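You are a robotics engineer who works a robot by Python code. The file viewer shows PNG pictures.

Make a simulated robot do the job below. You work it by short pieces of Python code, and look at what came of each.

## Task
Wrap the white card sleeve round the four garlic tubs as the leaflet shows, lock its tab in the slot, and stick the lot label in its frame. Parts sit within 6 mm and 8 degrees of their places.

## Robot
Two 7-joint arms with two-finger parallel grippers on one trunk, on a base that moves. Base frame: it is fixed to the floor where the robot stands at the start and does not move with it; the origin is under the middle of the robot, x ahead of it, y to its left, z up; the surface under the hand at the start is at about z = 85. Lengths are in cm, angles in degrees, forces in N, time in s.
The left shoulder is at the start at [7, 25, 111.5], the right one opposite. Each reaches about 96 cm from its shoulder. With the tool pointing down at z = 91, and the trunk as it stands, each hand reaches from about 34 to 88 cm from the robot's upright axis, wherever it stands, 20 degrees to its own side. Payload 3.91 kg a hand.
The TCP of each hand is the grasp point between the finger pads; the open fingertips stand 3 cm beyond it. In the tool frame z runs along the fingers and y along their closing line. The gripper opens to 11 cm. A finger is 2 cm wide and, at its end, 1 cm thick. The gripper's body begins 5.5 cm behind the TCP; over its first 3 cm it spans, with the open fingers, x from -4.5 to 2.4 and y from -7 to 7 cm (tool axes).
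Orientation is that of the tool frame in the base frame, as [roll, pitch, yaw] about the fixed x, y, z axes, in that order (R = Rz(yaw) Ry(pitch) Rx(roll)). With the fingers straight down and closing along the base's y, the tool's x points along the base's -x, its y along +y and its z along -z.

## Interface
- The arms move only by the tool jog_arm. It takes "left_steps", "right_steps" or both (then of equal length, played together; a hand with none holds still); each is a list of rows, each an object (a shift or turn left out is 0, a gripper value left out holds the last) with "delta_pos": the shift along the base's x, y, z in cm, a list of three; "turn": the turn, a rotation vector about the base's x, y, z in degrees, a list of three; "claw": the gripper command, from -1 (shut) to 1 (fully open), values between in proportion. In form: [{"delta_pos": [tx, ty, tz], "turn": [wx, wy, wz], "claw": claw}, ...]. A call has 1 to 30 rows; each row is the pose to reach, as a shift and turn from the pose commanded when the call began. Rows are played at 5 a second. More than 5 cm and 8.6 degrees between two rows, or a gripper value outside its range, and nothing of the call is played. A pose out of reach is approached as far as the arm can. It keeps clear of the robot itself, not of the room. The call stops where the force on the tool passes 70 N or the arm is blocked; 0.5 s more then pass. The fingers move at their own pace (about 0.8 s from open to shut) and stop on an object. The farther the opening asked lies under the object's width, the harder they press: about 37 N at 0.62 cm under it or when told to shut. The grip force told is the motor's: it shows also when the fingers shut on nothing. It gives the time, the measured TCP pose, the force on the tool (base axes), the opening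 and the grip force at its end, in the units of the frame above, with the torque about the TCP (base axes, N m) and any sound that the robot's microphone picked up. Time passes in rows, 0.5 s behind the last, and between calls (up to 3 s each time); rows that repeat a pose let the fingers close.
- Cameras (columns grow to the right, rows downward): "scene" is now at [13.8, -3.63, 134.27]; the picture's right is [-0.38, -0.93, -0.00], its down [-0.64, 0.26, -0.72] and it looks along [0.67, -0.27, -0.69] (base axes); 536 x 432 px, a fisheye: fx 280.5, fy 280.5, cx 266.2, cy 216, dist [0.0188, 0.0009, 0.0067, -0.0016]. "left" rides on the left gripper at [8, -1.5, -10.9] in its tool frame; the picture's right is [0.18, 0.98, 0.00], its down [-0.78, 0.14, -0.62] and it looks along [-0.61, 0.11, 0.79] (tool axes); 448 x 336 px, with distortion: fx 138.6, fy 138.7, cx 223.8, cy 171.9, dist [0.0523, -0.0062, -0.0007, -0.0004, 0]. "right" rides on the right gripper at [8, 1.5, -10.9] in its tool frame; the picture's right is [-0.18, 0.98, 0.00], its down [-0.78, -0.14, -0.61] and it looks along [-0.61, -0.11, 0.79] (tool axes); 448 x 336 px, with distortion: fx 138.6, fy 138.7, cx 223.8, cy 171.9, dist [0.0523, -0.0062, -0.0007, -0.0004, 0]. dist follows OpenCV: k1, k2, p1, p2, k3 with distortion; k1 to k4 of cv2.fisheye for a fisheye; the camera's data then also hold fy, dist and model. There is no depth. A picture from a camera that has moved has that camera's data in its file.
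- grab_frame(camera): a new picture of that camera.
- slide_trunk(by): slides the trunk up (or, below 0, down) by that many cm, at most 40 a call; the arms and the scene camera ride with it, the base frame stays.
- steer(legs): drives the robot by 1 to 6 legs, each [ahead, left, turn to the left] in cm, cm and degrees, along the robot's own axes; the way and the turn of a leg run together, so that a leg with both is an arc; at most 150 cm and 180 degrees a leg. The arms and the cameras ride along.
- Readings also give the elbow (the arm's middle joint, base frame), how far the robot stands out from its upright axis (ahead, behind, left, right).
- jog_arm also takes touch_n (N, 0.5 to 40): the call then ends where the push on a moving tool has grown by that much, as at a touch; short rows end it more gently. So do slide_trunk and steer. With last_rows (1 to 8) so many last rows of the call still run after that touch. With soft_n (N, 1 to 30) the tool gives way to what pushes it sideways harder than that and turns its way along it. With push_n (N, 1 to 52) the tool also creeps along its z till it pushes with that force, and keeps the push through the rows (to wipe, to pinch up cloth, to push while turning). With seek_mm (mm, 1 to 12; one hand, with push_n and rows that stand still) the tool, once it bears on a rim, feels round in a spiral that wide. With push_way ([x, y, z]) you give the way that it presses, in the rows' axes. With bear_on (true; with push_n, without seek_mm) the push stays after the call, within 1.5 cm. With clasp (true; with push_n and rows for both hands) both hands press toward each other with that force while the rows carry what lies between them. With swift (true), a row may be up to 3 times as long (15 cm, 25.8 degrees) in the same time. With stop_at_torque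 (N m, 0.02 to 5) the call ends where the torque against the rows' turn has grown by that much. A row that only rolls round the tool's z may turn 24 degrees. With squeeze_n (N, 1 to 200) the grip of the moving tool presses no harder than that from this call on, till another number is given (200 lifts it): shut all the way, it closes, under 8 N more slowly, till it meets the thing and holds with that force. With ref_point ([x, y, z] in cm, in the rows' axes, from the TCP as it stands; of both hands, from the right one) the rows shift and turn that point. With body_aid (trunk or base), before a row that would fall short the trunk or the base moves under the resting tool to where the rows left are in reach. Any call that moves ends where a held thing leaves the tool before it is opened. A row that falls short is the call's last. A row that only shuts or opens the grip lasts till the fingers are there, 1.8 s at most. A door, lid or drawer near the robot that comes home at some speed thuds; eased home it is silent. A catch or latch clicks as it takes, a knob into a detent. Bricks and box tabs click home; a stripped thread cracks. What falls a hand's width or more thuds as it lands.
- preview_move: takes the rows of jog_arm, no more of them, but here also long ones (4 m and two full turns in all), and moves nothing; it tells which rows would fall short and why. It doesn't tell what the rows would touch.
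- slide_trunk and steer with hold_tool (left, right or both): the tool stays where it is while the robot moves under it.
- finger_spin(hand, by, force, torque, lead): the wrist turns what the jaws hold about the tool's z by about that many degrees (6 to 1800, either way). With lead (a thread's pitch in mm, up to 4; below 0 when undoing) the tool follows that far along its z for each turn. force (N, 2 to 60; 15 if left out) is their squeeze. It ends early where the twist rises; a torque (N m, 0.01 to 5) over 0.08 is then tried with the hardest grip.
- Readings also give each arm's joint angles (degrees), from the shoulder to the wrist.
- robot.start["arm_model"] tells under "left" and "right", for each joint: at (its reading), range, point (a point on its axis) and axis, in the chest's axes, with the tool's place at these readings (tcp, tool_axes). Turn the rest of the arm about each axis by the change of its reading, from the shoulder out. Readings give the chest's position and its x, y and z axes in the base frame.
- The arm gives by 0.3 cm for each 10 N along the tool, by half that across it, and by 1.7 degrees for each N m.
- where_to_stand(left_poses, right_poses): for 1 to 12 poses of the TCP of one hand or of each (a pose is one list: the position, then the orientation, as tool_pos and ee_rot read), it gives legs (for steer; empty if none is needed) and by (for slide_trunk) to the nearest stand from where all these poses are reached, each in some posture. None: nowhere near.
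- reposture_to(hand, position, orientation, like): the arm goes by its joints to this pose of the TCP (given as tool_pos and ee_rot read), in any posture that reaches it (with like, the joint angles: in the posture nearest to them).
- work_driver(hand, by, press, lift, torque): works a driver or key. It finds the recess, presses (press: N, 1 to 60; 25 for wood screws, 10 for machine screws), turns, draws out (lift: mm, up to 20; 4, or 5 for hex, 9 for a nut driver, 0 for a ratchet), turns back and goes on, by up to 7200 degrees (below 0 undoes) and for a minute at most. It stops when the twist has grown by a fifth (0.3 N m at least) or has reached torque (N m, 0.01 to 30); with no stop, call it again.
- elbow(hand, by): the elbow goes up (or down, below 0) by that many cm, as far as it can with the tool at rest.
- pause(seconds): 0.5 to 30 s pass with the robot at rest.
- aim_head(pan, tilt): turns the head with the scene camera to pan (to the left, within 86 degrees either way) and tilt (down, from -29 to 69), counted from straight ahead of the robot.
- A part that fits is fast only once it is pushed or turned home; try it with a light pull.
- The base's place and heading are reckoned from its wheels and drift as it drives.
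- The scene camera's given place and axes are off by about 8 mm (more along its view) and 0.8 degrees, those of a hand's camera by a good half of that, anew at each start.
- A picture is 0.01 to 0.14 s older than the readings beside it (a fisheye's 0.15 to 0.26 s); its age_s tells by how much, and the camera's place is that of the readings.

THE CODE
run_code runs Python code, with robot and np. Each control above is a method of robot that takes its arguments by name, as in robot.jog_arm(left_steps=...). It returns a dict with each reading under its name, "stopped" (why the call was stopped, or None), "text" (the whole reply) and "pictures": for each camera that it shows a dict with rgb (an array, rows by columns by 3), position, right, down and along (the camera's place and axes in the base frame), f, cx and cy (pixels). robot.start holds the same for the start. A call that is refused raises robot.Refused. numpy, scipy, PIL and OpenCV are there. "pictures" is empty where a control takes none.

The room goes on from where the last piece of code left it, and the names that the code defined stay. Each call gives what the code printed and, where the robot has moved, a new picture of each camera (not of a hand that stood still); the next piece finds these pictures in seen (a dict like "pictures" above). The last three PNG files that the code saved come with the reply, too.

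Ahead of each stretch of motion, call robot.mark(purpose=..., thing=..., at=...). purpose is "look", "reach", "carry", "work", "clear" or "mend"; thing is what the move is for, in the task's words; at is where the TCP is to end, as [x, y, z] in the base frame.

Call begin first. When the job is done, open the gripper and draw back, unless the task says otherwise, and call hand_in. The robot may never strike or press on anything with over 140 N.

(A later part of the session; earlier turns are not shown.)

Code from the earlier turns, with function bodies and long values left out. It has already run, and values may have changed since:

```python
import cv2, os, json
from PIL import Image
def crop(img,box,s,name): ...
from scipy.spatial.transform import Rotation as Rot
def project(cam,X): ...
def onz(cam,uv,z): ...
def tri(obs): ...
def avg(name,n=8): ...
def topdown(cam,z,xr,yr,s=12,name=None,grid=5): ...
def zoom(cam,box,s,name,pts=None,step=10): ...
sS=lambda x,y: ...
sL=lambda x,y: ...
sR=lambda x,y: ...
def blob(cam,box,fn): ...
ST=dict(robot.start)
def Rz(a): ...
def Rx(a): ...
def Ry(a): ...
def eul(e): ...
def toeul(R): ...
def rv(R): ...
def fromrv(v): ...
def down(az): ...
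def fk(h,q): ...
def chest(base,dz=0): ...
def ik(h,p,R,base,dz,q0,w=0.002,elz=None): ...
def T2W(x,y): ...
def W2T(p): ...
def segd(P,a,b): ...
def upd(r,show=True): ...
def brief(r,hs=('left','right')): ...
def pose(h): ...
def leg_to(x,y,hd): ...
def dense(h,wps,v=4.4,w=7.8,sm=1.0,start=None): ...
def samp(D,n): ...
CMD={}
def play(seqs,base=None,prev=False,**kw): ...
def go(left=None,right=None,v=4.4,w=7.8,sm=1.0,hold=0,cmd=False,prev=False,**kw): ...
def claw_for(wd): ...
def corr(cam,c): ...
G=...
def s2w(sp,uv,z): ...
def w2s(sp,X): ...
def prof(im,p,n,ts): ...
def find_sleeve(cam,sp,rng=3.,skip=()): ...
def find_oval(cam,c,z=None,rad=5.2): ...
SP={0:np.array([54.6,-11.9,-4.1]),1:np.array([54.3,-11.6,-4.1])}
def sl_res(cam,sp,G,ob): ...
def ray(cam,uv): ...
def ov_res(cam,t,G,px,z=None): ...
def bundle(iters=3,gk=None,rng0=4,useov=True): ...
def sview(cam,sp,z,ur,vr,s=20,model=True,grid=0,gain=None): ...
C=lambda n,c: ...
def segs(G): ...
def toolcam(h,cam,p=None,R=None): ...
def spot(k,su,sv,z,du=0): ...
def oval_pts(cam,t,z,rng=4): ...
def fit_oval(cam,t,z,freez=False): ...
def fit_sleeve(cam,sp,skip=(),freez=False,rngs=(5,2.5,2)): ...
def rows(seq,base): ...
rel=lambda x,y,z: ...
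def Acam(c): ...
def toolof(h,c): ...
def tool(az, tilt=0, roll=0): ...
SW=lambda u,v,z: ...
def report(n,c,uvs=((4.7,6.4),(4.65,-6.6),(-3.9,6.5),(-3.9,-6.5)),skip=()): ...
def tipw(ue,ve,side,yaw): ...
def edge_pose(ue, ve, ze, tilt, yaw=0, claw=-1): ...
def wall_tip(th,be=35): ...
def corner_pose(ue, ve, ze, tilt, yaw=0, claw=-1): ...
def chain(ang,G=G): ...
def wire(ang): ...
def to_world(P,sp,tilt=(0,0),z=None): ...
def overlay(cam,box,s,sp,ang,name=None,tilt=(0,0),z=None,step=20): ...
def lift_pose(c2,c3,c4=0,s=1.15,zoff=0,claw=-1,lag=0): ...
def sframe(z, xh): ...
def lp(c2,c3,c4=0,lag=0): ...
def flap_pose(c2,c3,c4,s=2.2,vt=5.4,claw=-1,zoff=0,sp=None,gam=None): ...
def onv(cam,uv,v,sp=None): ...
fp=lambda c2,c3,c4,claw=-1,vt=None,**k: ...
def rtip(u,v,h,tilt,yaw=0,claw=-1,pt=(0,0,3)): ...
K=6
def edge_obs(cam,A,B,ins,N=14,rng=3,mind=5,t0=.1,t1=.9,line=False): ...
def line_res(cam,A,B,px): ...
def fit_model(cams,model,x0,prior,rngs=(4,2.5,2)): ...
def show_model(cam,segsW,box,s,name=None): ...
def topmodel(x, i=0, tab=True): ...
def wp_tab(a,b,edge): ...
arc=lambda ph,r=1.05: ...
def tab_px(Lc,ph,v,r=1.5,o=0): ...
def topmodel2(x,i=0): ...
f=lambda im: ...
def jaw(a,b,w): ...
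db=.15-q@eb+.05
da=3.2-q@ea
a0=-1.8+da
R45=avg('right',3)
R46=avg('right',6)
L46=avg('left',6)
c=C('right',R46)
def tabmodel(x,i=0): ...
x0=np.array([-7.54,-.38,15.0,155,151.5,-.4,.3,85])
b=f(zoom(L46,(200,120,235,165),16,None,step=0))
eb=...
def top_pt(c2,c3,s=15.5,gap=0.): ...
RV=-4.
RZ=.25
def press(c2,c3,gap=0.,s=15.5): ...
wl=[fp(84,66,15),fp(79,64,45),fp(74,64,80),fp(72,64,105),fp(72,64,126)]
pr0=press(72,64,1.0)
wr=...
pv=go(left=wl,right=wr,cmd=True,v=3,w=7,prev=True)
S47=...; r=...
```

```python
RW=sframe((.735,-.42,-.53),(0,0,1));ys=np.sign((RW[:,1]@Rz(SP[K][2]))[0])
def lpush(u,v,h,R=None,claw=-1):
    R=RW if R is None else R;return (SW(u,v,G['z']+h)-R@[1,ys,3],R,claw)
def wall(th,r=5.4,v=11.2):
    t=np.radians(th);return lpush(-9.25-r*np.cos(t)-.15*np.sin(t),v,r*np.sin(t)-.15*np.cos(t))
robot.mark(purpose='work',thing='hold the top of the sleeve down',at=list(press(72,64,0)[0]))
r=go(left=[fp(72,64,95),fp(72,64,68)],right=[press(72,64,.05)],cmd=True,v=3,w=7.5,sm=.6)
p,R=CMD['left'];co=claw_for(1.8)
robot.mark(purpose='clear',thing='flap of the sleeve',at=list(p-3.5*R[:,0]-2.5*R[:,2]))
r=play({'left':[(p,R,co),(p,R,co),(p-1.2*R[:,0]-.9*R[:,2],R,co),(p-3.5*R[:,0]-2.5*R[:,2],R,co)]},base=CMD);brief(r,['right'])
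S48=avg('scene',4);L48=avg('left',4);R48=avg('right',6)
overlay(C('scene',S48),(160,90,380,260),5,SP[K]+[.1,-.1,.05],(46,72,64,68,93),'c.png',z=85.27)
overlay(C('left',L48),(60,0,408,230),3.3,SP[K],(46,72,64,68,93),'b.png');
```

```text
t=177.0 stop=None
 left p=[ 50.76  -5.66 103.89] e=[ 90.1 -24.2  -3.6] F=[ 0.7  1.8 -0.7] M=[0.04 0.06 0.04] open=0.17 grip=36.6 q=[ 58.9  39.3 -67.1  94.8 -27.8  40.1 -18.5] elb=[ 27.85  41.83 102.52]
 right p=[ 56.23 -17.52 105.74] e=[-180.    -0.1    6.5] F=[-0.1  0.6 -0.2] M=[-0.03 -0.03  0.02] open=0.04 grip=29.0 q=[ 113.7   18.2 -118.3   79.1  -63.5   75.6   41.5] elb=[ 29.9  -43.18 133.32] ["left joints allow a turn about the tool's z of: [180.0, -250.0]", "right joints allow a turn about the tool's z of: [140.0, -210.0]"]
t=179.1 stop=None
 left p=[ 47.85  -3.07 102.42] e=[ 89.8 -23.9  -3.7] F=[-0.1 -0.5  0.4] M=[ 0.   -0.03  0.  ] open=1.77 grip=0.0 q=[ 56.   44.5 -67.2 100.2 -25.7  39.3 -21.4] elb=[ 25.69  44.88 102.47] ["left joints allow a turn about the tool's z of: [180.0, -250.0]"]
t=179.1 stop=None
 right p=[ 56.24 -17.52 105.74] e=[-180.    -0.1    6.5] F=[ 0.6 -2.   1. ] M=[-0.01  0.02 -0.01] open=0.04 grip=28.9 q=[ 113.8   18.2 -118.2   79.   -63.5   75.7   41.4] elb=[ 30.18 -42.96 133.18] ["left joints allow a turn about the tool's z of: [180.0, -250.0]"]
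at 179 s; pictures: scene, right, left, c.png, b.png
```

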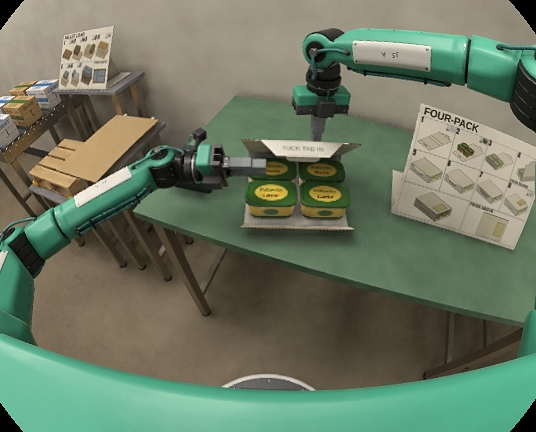

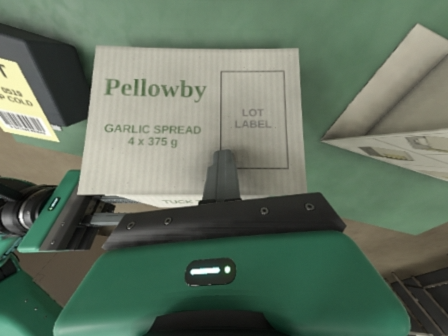

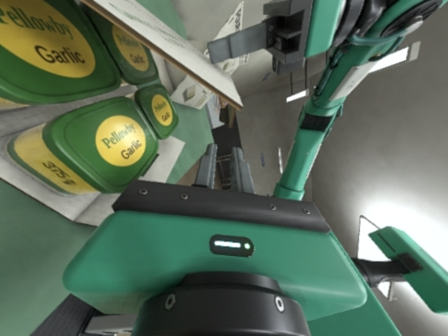

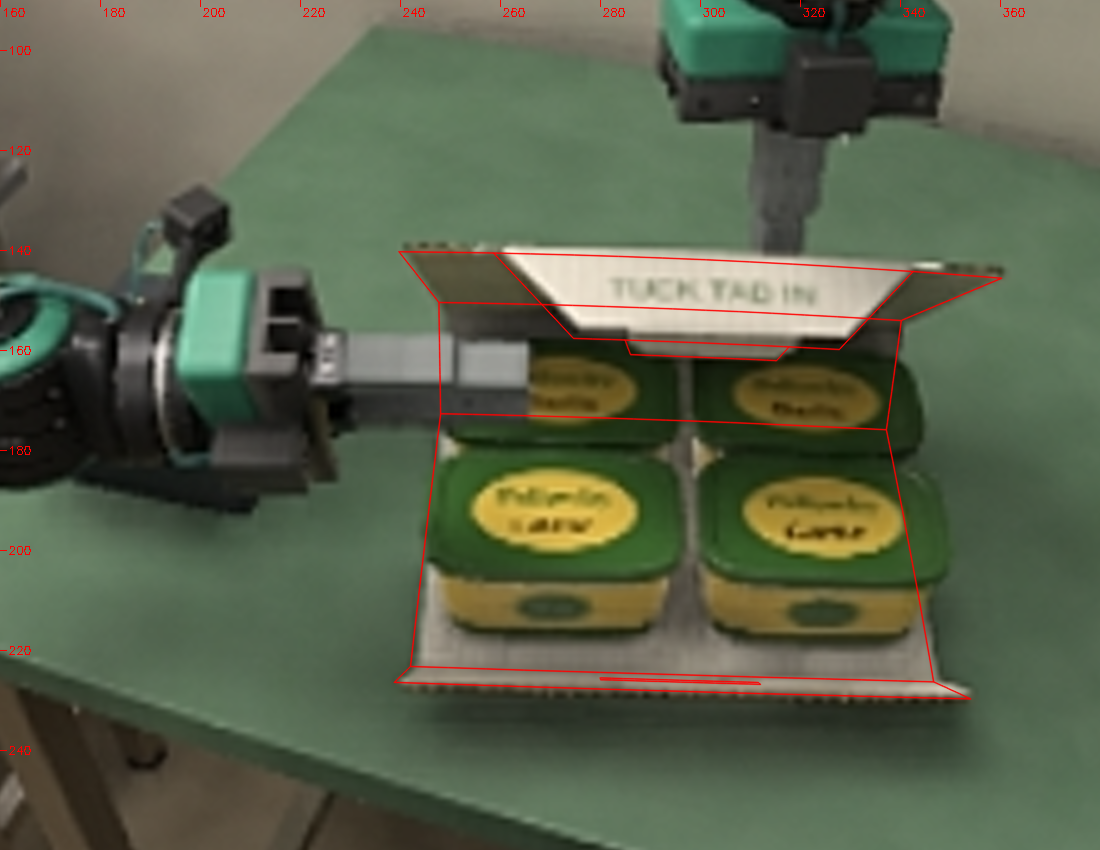

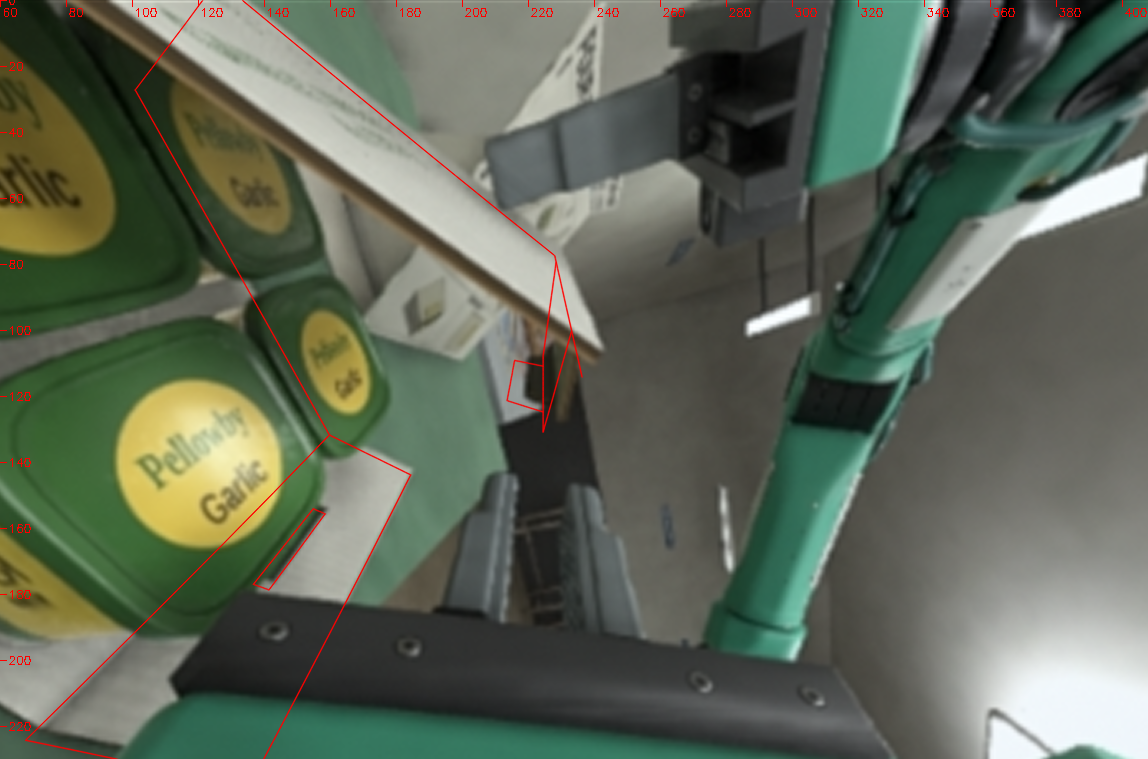

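```python
def basemodel(x,i=0):
    sp=x[:3];W=lambda u,v,h=0:s2w(sp,[u,v],G['z']+h+x[4]);w=G['W']/2;a=np.radians(x[3]);F=(-9.25-6.58*np.cos(a),6.58*np.sin(a));m=W(-6,0);mw=W((F[0]-9.25)/2,0,F[1]/2)
    return [(W(-9.25,w),W(-5,w),m,dict(N=6)),(W(-9.25,-w),W(-6.5,-w),m,dict(N=4)),(W(-9.25,w),W(F[0],w,F[1]),mw,dict(N=8)),(W(-9.25,-w),W(F[0],-w,F[1]),mw,dict(N=8)),(W(F[0],-w,F[1]),W(F[0],w,F[1]),mw,dict(N=20)),(W(-9.25,-w),W(-9.25,w),m,dict(N=20,line=True,mind=1))]
for n,cc in(('scene',S48),('left',L48),('scene',S47)):
    c=C(n,cc);xb=fit_model([c],basemodel,[*SP[K],46,0.1],[1,1,2,6,.15],rngs=(3,2));print(n,xb)
    for uv in((4.8,6.4),(4.8,-6.6),(-3.9,6.5),(-3.9,-6.5)):
        try:
            t=fit_oval(c,[*s2w(xb,uv,0)[:2],-94],G['z']+xb[4]+5.8)
            if t[1]>15: print('   ',t,w2s(xb,[*t[0][:2],0]))
        except Exception as e: pass
c=C('left',L48);xb=fit_model([c],basemodel,[*SP[K],46,0.1],[1,1,2,6,.15],rngs=(3,2));show_model(c,basemodel(xb),(0,60,220,240),5,'a.png');
```

```text
n [[6, 4, 8, 7, 20, 20]] med 0.16
scene [ 54.96 -14.24  -3.31  44.74   0.16]
    (array([ 60.23,  -8.21, -94.09,  91.05]), 38, 0.25) [4.91 6.33 0.  ]
    (array([ 59.47, -21.32, -93.28,  91.05]), 52, 0.28) [ 4.91 -6.81  0.  ]
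    (array([ 51.36,  -7.6 , -93.27,  91.05]), 60, 0.31) [-3.98  6.43  0.  ]
    (array([ 50.67, -20.76, -93.44,  91.05]), 60, 0.27) [-3.91 -6.75  0.  ]
n [[0, 0, 0, 5, 14, 7]] med 0.12
left [ 54.63 -14.29  -2.8   46.46   0.01]
    (array([ 59.94,  -8.81, -92.36,  90.89]), 36, 0.09) [5.03 5.74 0.  ]
    (array([ 59.15, -22.06, -93.36,  90.89]), 40, 0.14) [ 4.89 -7.53  0.  ]
    (array([ 50.91,  -8.04, -92.65,  90.89]), 60, 0.21) [-4.03  6.07  0.  ]
    (array([ 50.2 , -21.51, -93.87,  90.89]), 60, 0.22) [-4.07 -7.43  0.  ]
n [[6, 4, 8, 7, 20, 20]] med 0.16
scene [ 54.95 -14.22  -3.3   44.52   0.21]
    (array([ 60.17,  -8.29, -92.63,  91.09]), 54, 0.28) [4.87 6.22 0.  ]
    (array([ 59.4 , -21.32, -92.15,  91.09]), 49, 0.24) [ 4.85 -6.83  0.  ]
    (array([ 51.3 ,  -7.59, -93.04,  91.09]), 60, 0.3) [-4.02  6.4   0.  ]
    (array([ 50.62, -20.72, -93.35,  91.09]), 60, 0.28) [-3.95 -6.74  0.  ]
n [[0, 0, 0, 5, 14, 7]] med 0.12
at 179 s; pictures: a.png
```

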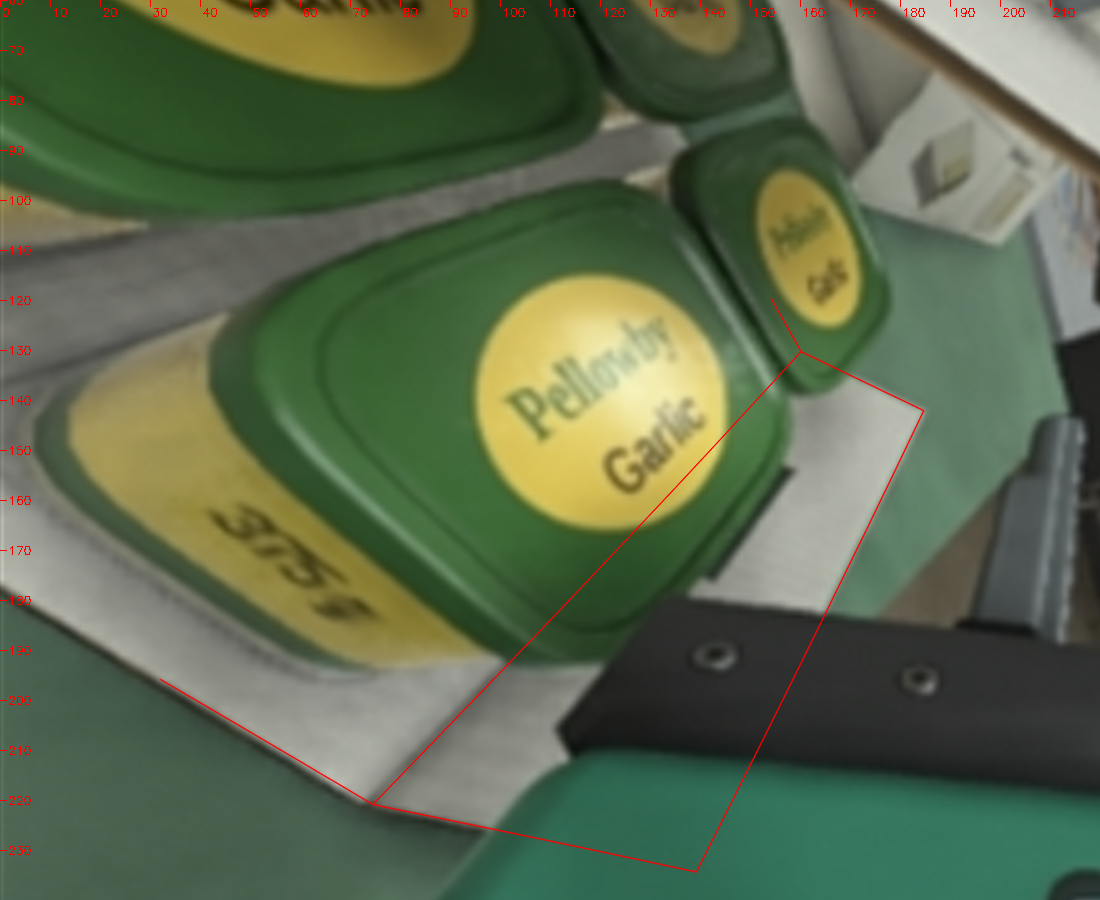

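```python
SP[7]=np.array([54.75,-14.15,-3.3]);K=7
RW=sframe((.735,-.42,-.53),(0,0,1))
Rm_=Rot.from_matrix([CMD['left'][1],RW]).mean([.35,.65]).as_matrix()
wl=[(SW(-18,15,G['z']+14),Rm_,-1),lpush(-16.6,12.6,5),wall(36)]
pv=go(left=wl+[wall(60),wall(92)],cmd=True,prev=True)
robot.mark(purpose='reach',thing='slot wall of the sleeve',at=list(wall(36)[0]))
if 'fall short' not in pv['text']:
    r=go(left=wl,cmd=True,v=3,sm=.7)
    L49=avg('left',4);c=C('left',L49)
    overlay(c,(150,30,448,220),4,SP[K],(45,72,64,60,93),'b.png')
    xb=fit_model([c],basemodel,[*SP[K],45,0.],[1,1,2,6,.3],rngs=(4,3,2));print(xb)
    p,R=toolof('left',L49);print(w2s(xb,p+R@[1,ys,3])-[0,0,G['z']+xb[4]],w2s(SP[K],CMD['left'][0]+RW@[1,ys,3])-[0,0,G['z']])
```

```text
preview 15 every row is in reach
t=182.7 stop=None
 left p=[38.81 -1.33 89.1 ] e=[-180.   -58.1  -32.9] F=[-0.1 -0.7 -1.1] M=[ 0.01 -0.01  0.01] open=0.01 grip=28.4 q=[  96.2   29.2 -135.5  132.5   -4.4  -65.9  -63.9] elb=[ 35.25  35.79 120.73] ["left joints allow a turn about the tool's z of: [120.0, -360.0]"]
n [[6, 4, 8, 8, 20, 12]] med 0.09
[ 54.99 -14.16  -3.24  46.71   0.1 ]
[-13.67  11.17   3.28] [-13.71  11.2    3.05]
at 183 s; pictures: scene, left, b.png
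```

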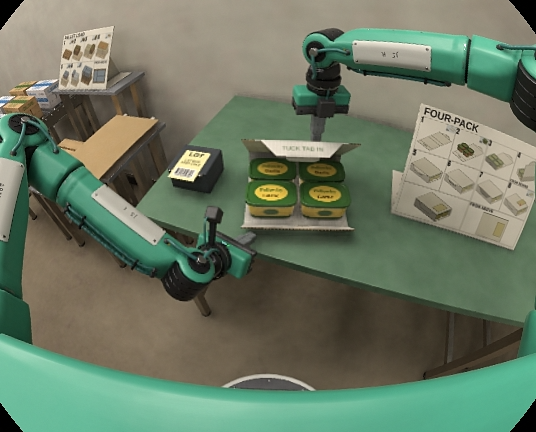

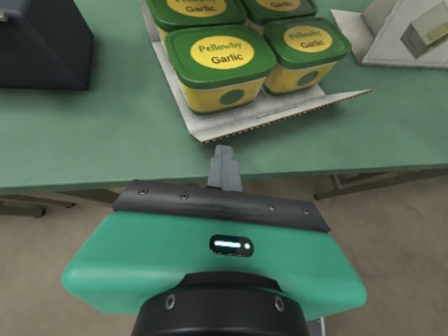

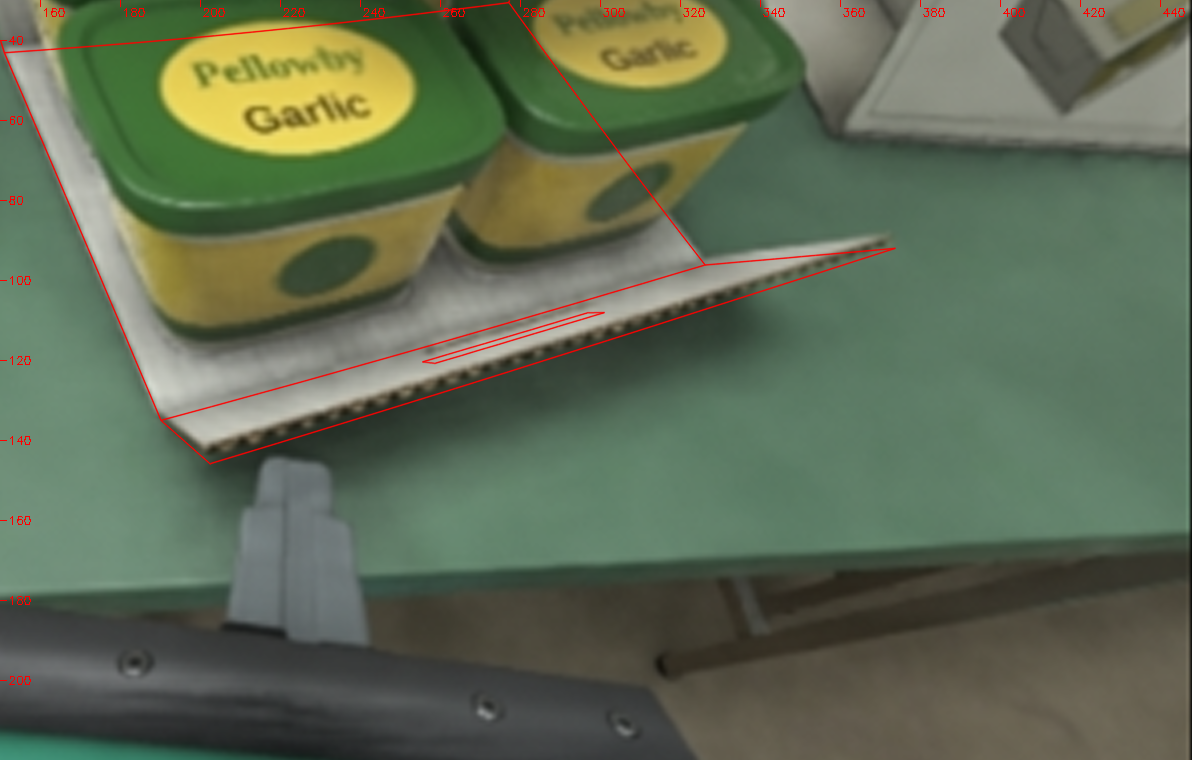

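```python
robot.mark(purpose='work',thing='hold the slot wall upright',at=list(wall(93)[0]))
r=go(left=[wall(t,5.3) for t in(46,56,66,76,85,94)],cmd=True,v=.8,sm=.4,hold=2);brief(r,['right'])
L50=avg('left',6);c=C('left',L50);S50=avg('scene',4)
def wallmodel(x,i=0):
    sp=x[:3];W=lambda u,v,h=0:s2w(sp,[u,v],G['z']+h+x[4]);w=G['W']/2;a=np.radians(x[3])
    Wl=lambda r,v,o=.17:W(-9.25-r*np.cos(a)-o*np.sin(a),v,r*np.sin(a)-o*np.cos(a));mw=Wl(4.5,6);m=W(-4,8)
    b=G['Ws']/2;r0=G['us']-G['hs']/2;r1=G['us']+G['hs']/2
    return [(W(-8,w),W(8,w),m,dict(N=14)),(Wl(0,-w),Wl(6.58,-w),mw,dict(N=8)),(Wl(0,-w),Wl(0,8),mw,dict(N=14,mind=2)),(Wl(6.58,-w,0),Wl(6.58,w,0),mw,dict(N=20,mind=2)),
     (Wl(r1,-b),Wl(r1,b),Wl(5,0),dict(N=8,mind=2)),(Wl(r0,-b),Wl(r0,b),Wl(1,0),dict(N=8,mind=2))]
show_model(c,wallmodel(np.array([54.99,-14.16,-3.24,93,.1])),(150,30,400,220),4.6,'b.png')
overlay(C('scene',S50),(160,90,380,260),5,SP[K]+[.2,-.1,0],(93,72,64,60,93),'c.png',z=85.27);
```

```text
t=184.7 stop=None
 left p=[43.27 -1.75 91.41] e=[179.8 -58.  -32.9] F=[-3.6 -1.3 -0.9] M=[ 0.02  0.1  -0.04] open=0.01 grip=28.6 q=[  95.5   34.1 -127.6  128.2    1.9  -57.8  -72.8] elb=[ 33.71  38.85 120.43] ["left joints allow a turn about the tool's z of: [120.0, -360.0]"]
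t=184.7 stop=None
 right p=[ 56.22 -17.54 105.76] e=[-180.    -0.2    6.5] F=[1.6 0.1 0.3] M=[ 0.02 -0.01 -0.03] open=0.04 grip=28.4 q=[ 113.8   18.2 -118.2   78.9  -63.5   75.7   41.4] elb=[ 30.18 -42.96 133.18] ["left joints allow a turn about the tool's z of: [120.0, -360.0]"]
at 185 s; pictures: scene, left, b.png, c.png
```

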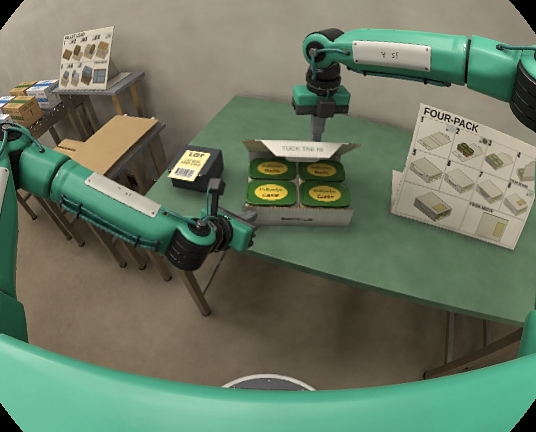

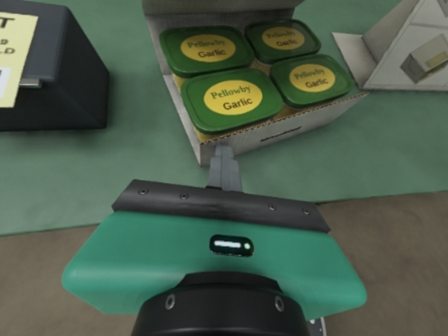

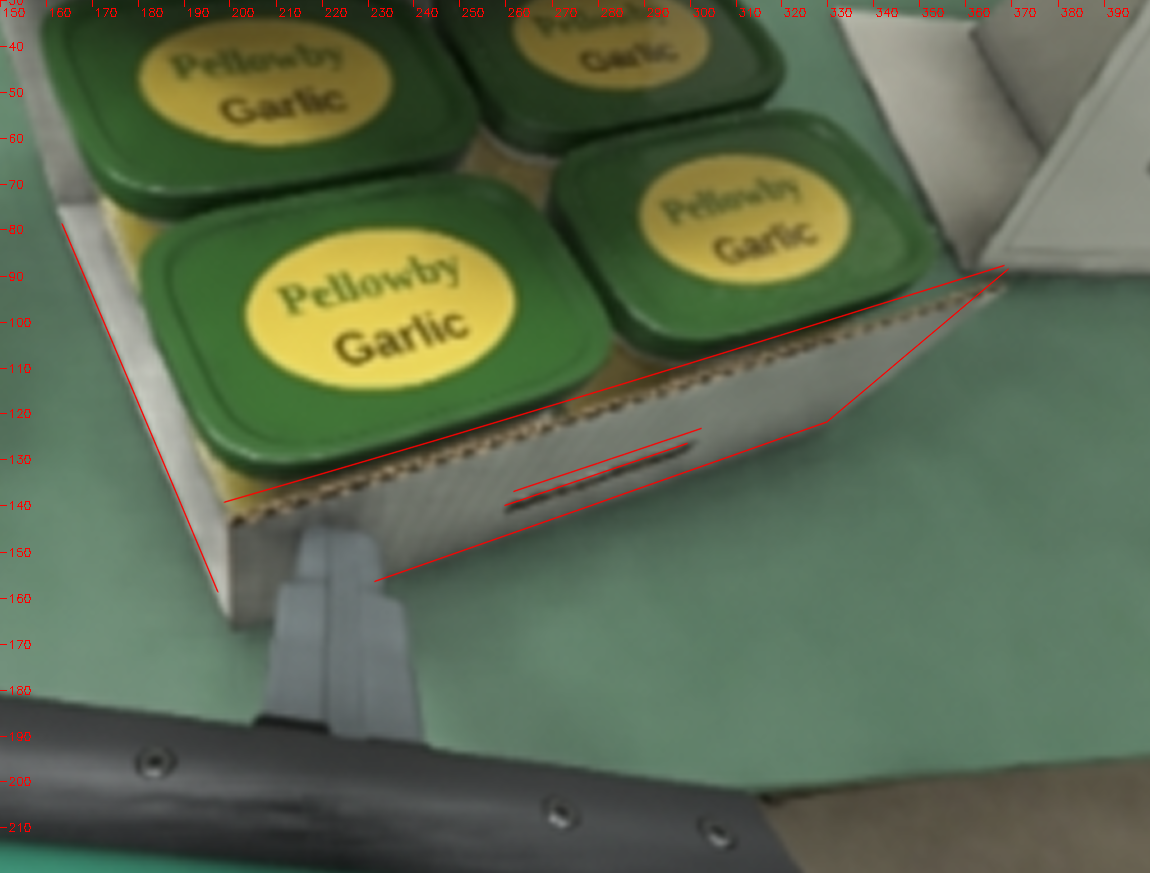

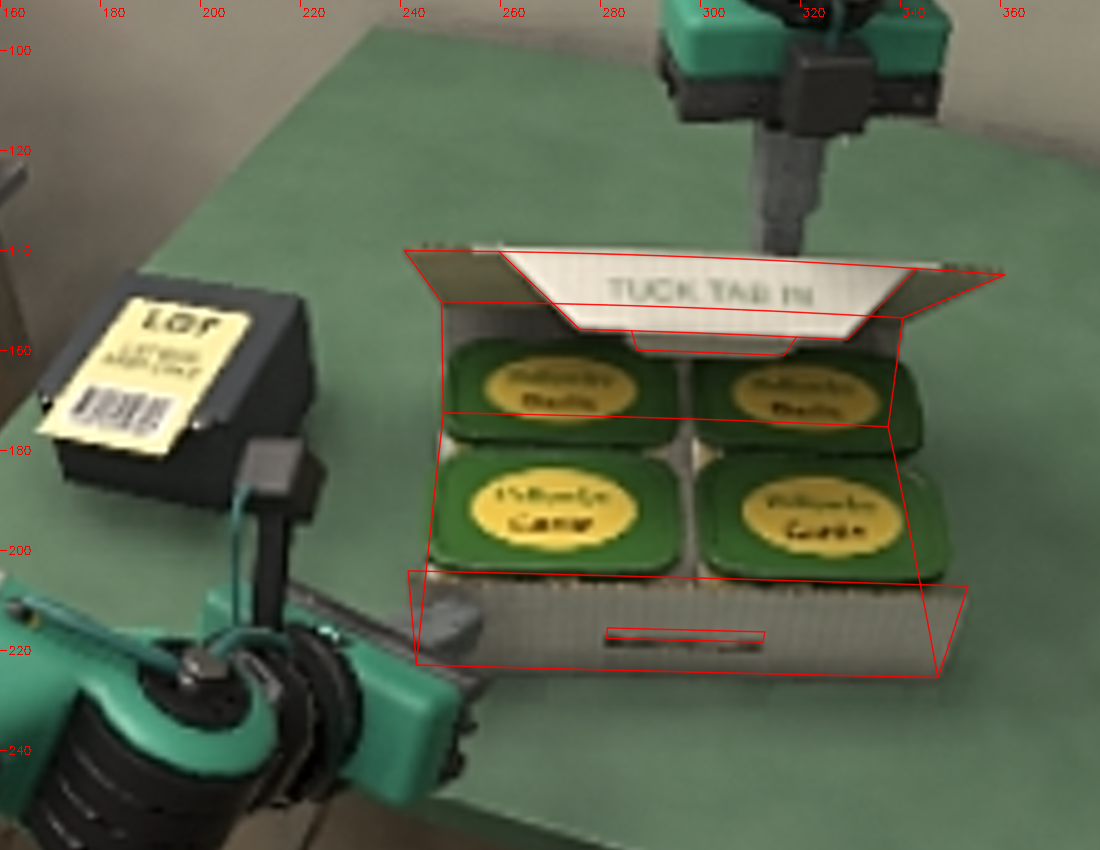

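```python
robot.mark(purpose='work',thing='close the top of the sleeve',at=list(press(90,89.5)[0]))
r=go(left=[wall(97,5.3)],right=[press(*a) for a in((75,68),(78,72),(81.5,76),(85,80.5),(87.5,84.5),(89.5,87.5))],cmd=True,v=1.3,sm=.8,hold=2)
L51=avg('left',6);R51=avg('right',6);S51=avg('scene',6)
overlay(C('left',L51),(150,20,400,210),4.6,SP[K],(93,89.5,87.5,60,93),'b.png')
zoom(L51,(150,20,400,210),4.6,'a.png',step=20)
overlay(C('scene',S51),(200,130,380,250),6,SP[K]+[.2,-.1,0],(93,89.5,87.5,60,93),'c.png',z=85.27);
```

```text
t=187.9 stop=None
 left p=[43.7  -1.72 91.43] e=[179.8 -57.9 -32.7] F=[-3.5  2.2 -1.8] M=[ 0.03  0.09 -0.01] open=0.01 grip=28.9 q=[  95.6   34.  -127.6  127.7    2.2  -57.5  -72.9] elb=[ 34.    38.63 120.56]
 right p=[ 49.74 -17.44  96.28] e=[-180.    -0.1    6.5] F=[ 0.1 -0.5  0.4] M=[-0.02  0.05  0.  ] open=0.04 grip=29.1 q=[ 110.6   21.2 -123.3   94.   -71.    64.4   52.5] elb=[ 30.23 -45.43 130.83] ["left joints allow a turn about the tool's z of: [120.0, -360.0]", "right joints allow a turn about the tool's z of: [130.0, -220.0]"]
at 188 s; pictures: scene, right, left, b.png, a.png, c.png
```

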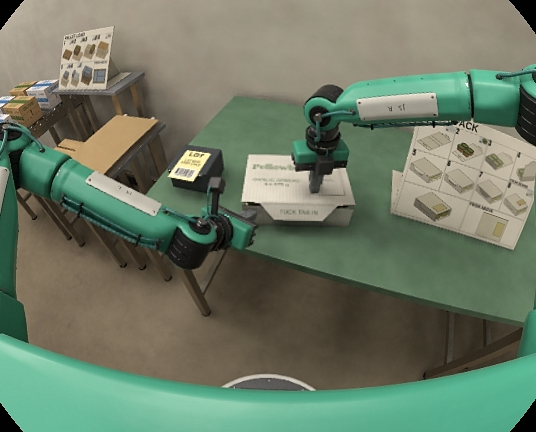

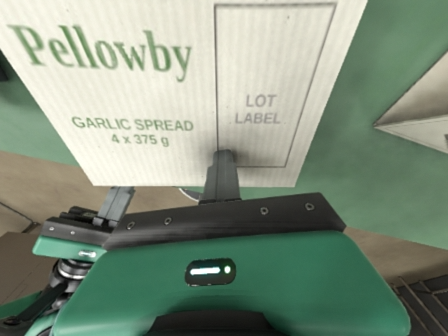

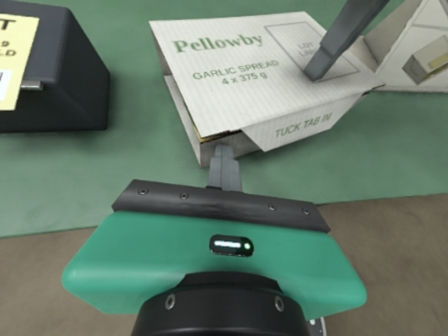

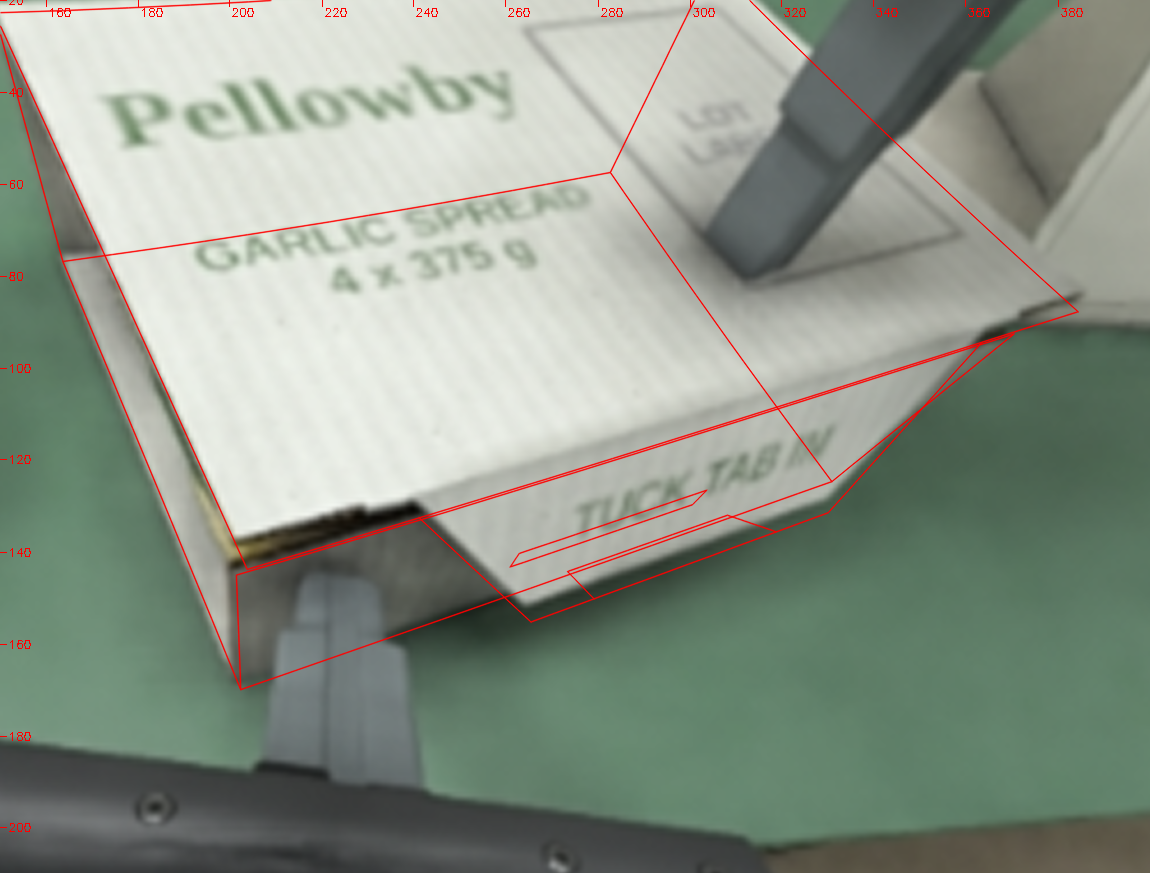

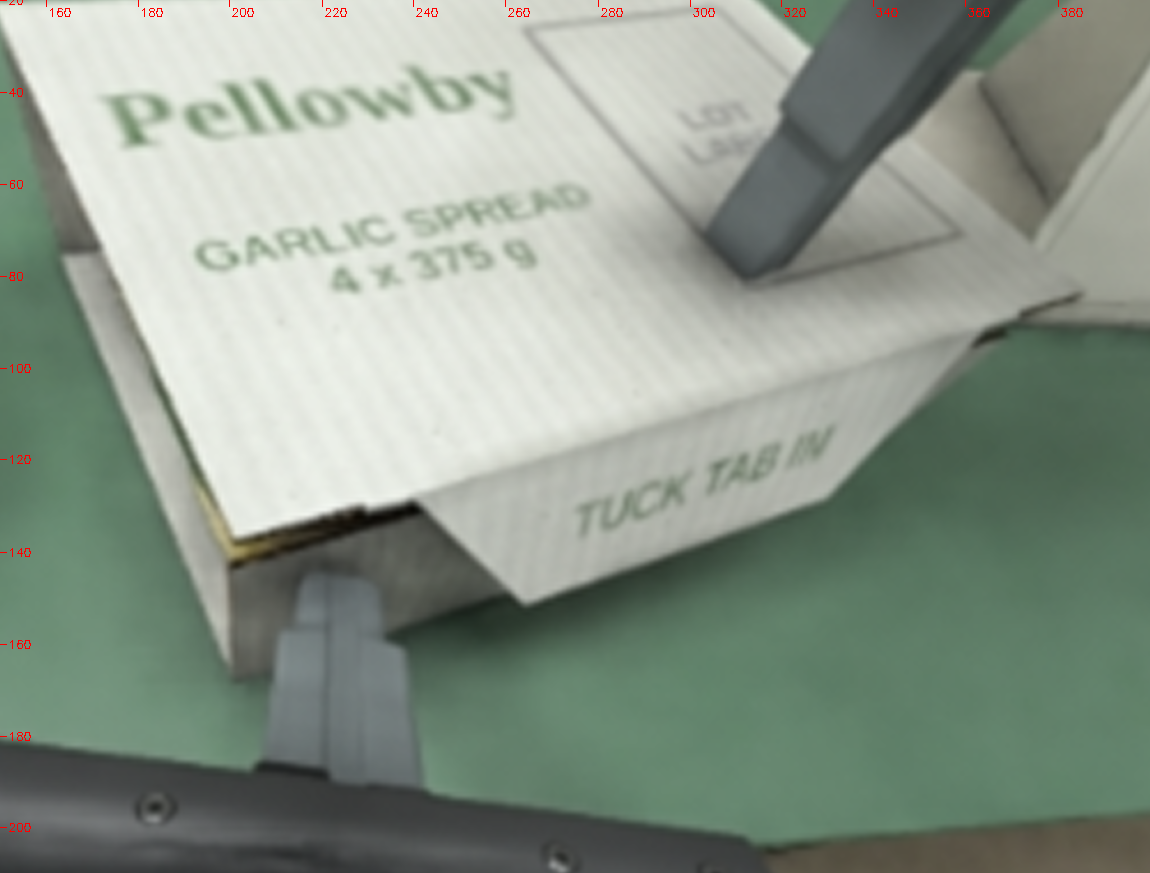

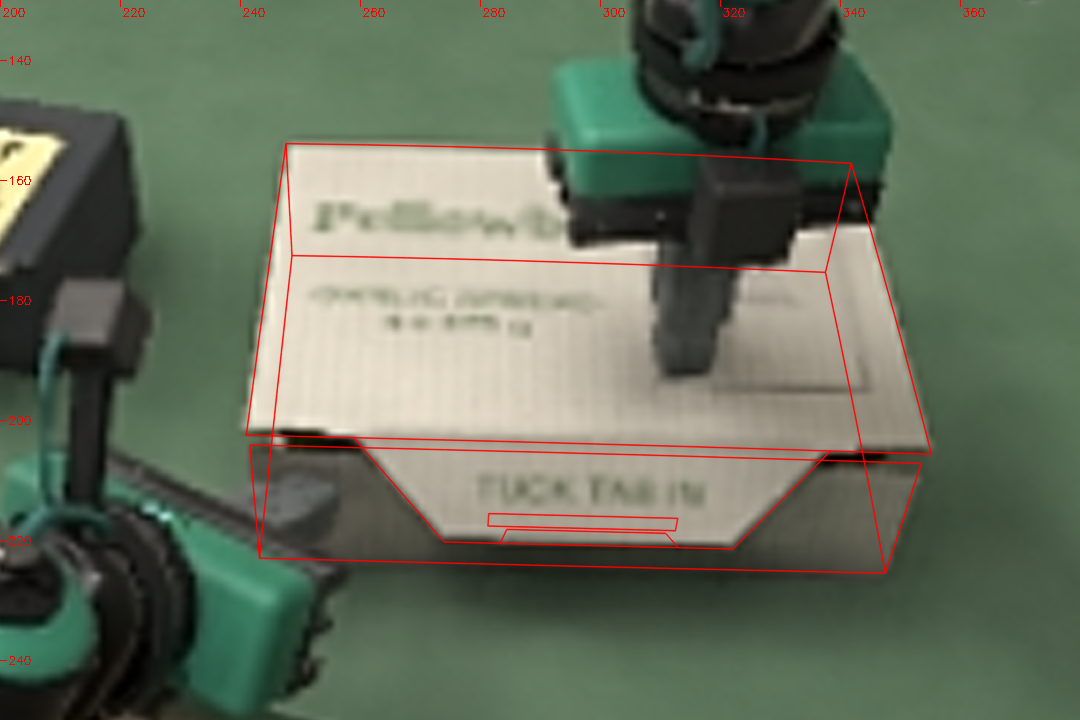

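```python
p0,R0r=CMD['right'];z0=toolof('right',R51)[0][2],ST['right_tool_pos'][2]
r=go(right=[(p0+[-.05,0,-1.8],None)],cmd=True,v=.2,sm=.2,touch_n=3.5)
L52=avg('left',6);R52=avg('right',6);print(p0,z0,toolof('right',R52)[0]);brief(r,['left'])
zoom(L52,(150,20,400,210),4.6,'a.png',step=20)
```

```text
t=190.1 stop=stopped in row 8 (right hand): the force on the tool changed by as much as was asked; the commanded pose now lies on the row's line, as far along as the tool got
 right p=[ 49.75 -17.42  95.04] e=[-180.    -0.1    6.5] F=[-0.6  0.   1.5] M=[-0.01 -0.02  0.  ] open=0.04 grip=28.6 q=[ 109.6   20.9 -123.7   93.7  -71.8   63.6   52.8] elb=[ 30.72 -45.02 130.38] ["right joints allow a turn about the tool's z of: [130.0, -220.0]", "stopped in row 8 (right hand): the force on the tool changed by as much as was asked; the commanded pose now lies on the row's line, as far along as the tool got"]
[ 49.61 -17.67  96.17] (np.float64(96.25600528841899), 96.28) [ 49.72 -17.52  95.08]
t=190.1 stop=stopped in row 8 (right hand): the force on the tool changed by as much as was asked; the commanded pose now lies on the row's line, as far along as the tool got
 left p=[43.65 -1.7  91.44] e=[179.7 -57.9 -32.9] F=[-2.8 -0.4 -1. ] M=[ 0.    0.08 -0.03] open=0.01 grip=29.0 q=[  95.6   34.2 -127.6  127.8    2.1  -57.5  -72.9] elb=[ 33.71  38.65 120.54] ["right joints allow a turn about the tool's z of: [130.0, -220.0]", "stopped in row 8 (right hand): the force on the tool changed by as much as was asked; the commanded pose now lies on the row's line, as far along as the tool got"]
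at 190 s; pictures: scene, right, a.png
```

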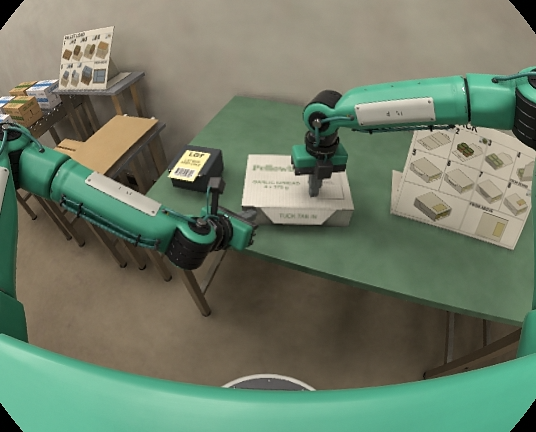

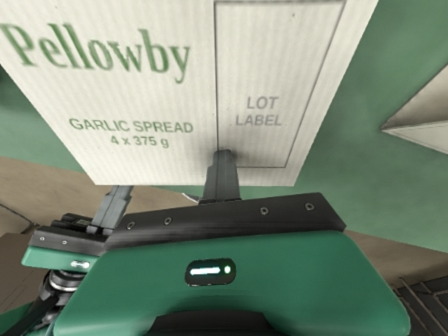

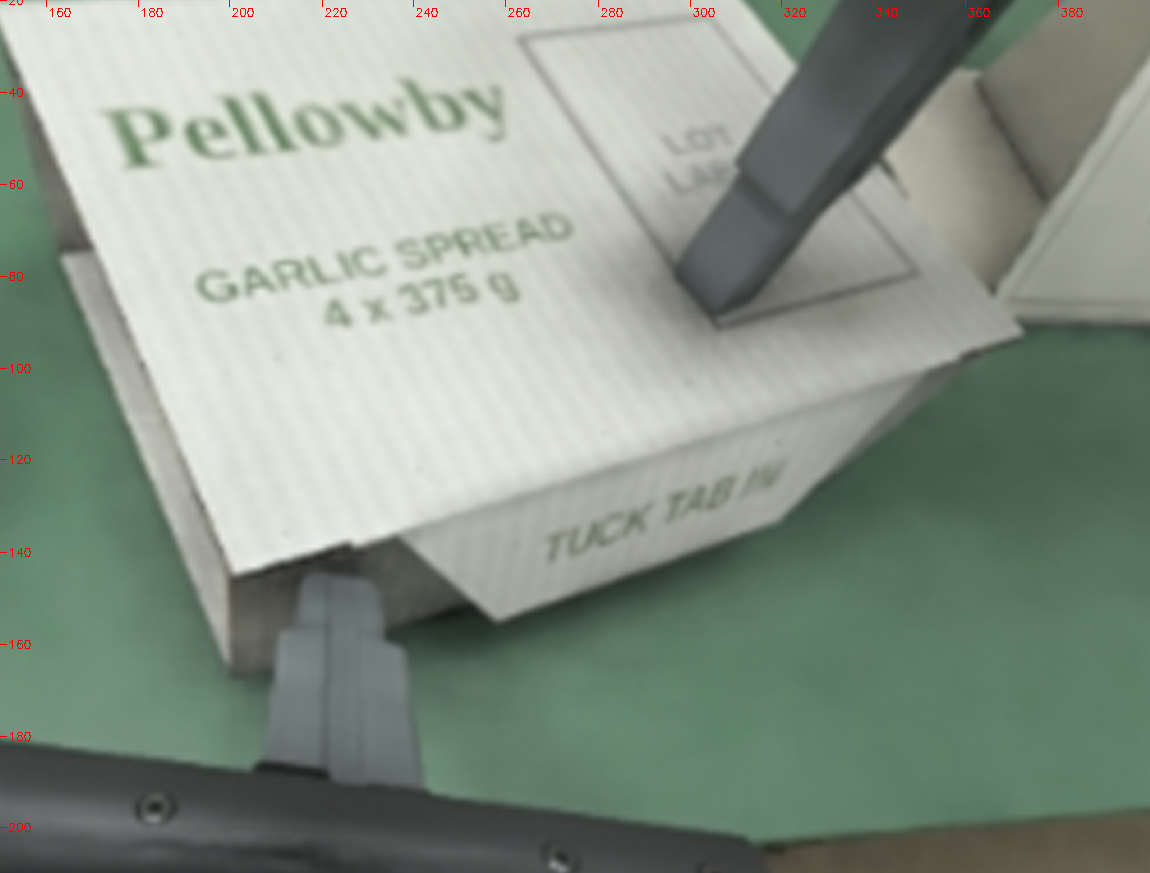

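```python
pr,Rr=toolof('right',R52);CMD['right']=(pr,Rr)
robot.mark(purpose='reach',thing='flap of the sleeve',at=list(lpush(-11.9,1.5,4.4)[0]))
r=go(left=[lpush(-10.2,11.2,5.0),lpush(-12.6,10.5,4.8),lpush(-12.9,3,4.6),lpush(-12.0,1.5,4.4)],right=[(pr+[0,0,.24],None)],cmd=True,v=1.6,sm=.4,hold=1)
L53=avg('left',6);R53=avg('right',6);S53=avg('scene',6);print(toolof('right',R53)[0])
def fullmodel(x,i=0):
    # sleeve x,y,yaw,dz, c4 u,h (inner face), flap angle, wall angle
    sp=x[:3];W=lambda u,v,h=0:s2w(sp,[u,v],G['z']+h+x[3]);w=G['W']/2;T=.17
    ps=np.radians(x[6]);Fl=lambda s,v:W(x[4]-s*np.cos(ps)-T*np.sin(ps),v,x[5]-s*np.sin(ps)+T*np.cos(ps))
    a=np.radians(x[7]);Wl=lambda r,v:W(-9.25-r*np.cos(a)-T*np.sin(a),v,r*np.sin(a)-T*np.cos(a))
    Tp=lambda s,v:W(x[4]+s,v,x[5]+T+(6.83-x[5])*s/18.85);m=Tp(9,0);mf=Fl(2,0)
    return [(Tp(0,w),Tp(18.85,w),m,{}),(Tp(18.85,w),Tp(18.85,-w),m,{}),(Tp(0,-w),Tp(18.85,-w),m,{}),(Tp(0,9.2),Tp(0,w),m,dict(N=5)),(Tp(0,-9.2),Tp(0,-w),m,dict(N=5)),
      (Fl(0,9),Fl(4,5.53),mf,dict(N=8)),(Fl(0,-9),Fl(4,-5.53),mf,dict(N=8)),(Fl(4,5.5),Fl(4,-5.5),mf,dict(N=12)),(W(-9,w),W(5,w),W(0,0),dict(N=10)),(Wl(0,w),Wl(0,5),Wl(3,8),dict(N=8,mind=1.5))]
c=C('left',L53);xf=fit_model([c],fullmodel,[54.85,-14.15,-3.3,.1,-9.6,6.9,60,88],[1,1,2,.3,.6,.5,15,1]);print(xf)
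show_model(c,fullmodel(xf),(90,10,350,200),4.4,'a.png');zoom(L53,(90,10,350,200),4.4,'b.png',step=20);
```

```text
t=192.6 stop=None
 left p=[ 39.74 -11.27  90.46] e=[-180.   -58.   -32.9] F=[-0.5 -0.4  0.2] M=[ 0.01  0.   -0.01] open=0.01 grip=28.5 q=[  89.6   18.6 -121.7  124.5    6.9  -70.   -71.7] elb=[ 37.73  28.32 117.25]
 right p=[ 49.75 -17.36  95.24] e=[-180.    -0.1    6.5] F=[-0.2  0.9  2. ] M=[ 0.04  0.   -0.01] open=0.04 grip=28.8 q=[ 109.7   20.9 -123.6   93.8  -71.8   63.6   52.8] elb=[ 30.23 -45.   129.93] ["left joints allow a turn about the tool's z of: [140.0, -290.0]", "right joints allow a turn about the tool's z of: [130.0, -220.0]"]
[ 49.74 -17.47  95.24]
n [[13, 0, 11, 4, 5, 8, 8, 12, 1, 7]] med 0.08
[ 55.34 -14.3   -3.84   0.    -9.85   6.97  58.24  88.  ]
at 193 s; pictures: scene, left, a.png, b.png
```

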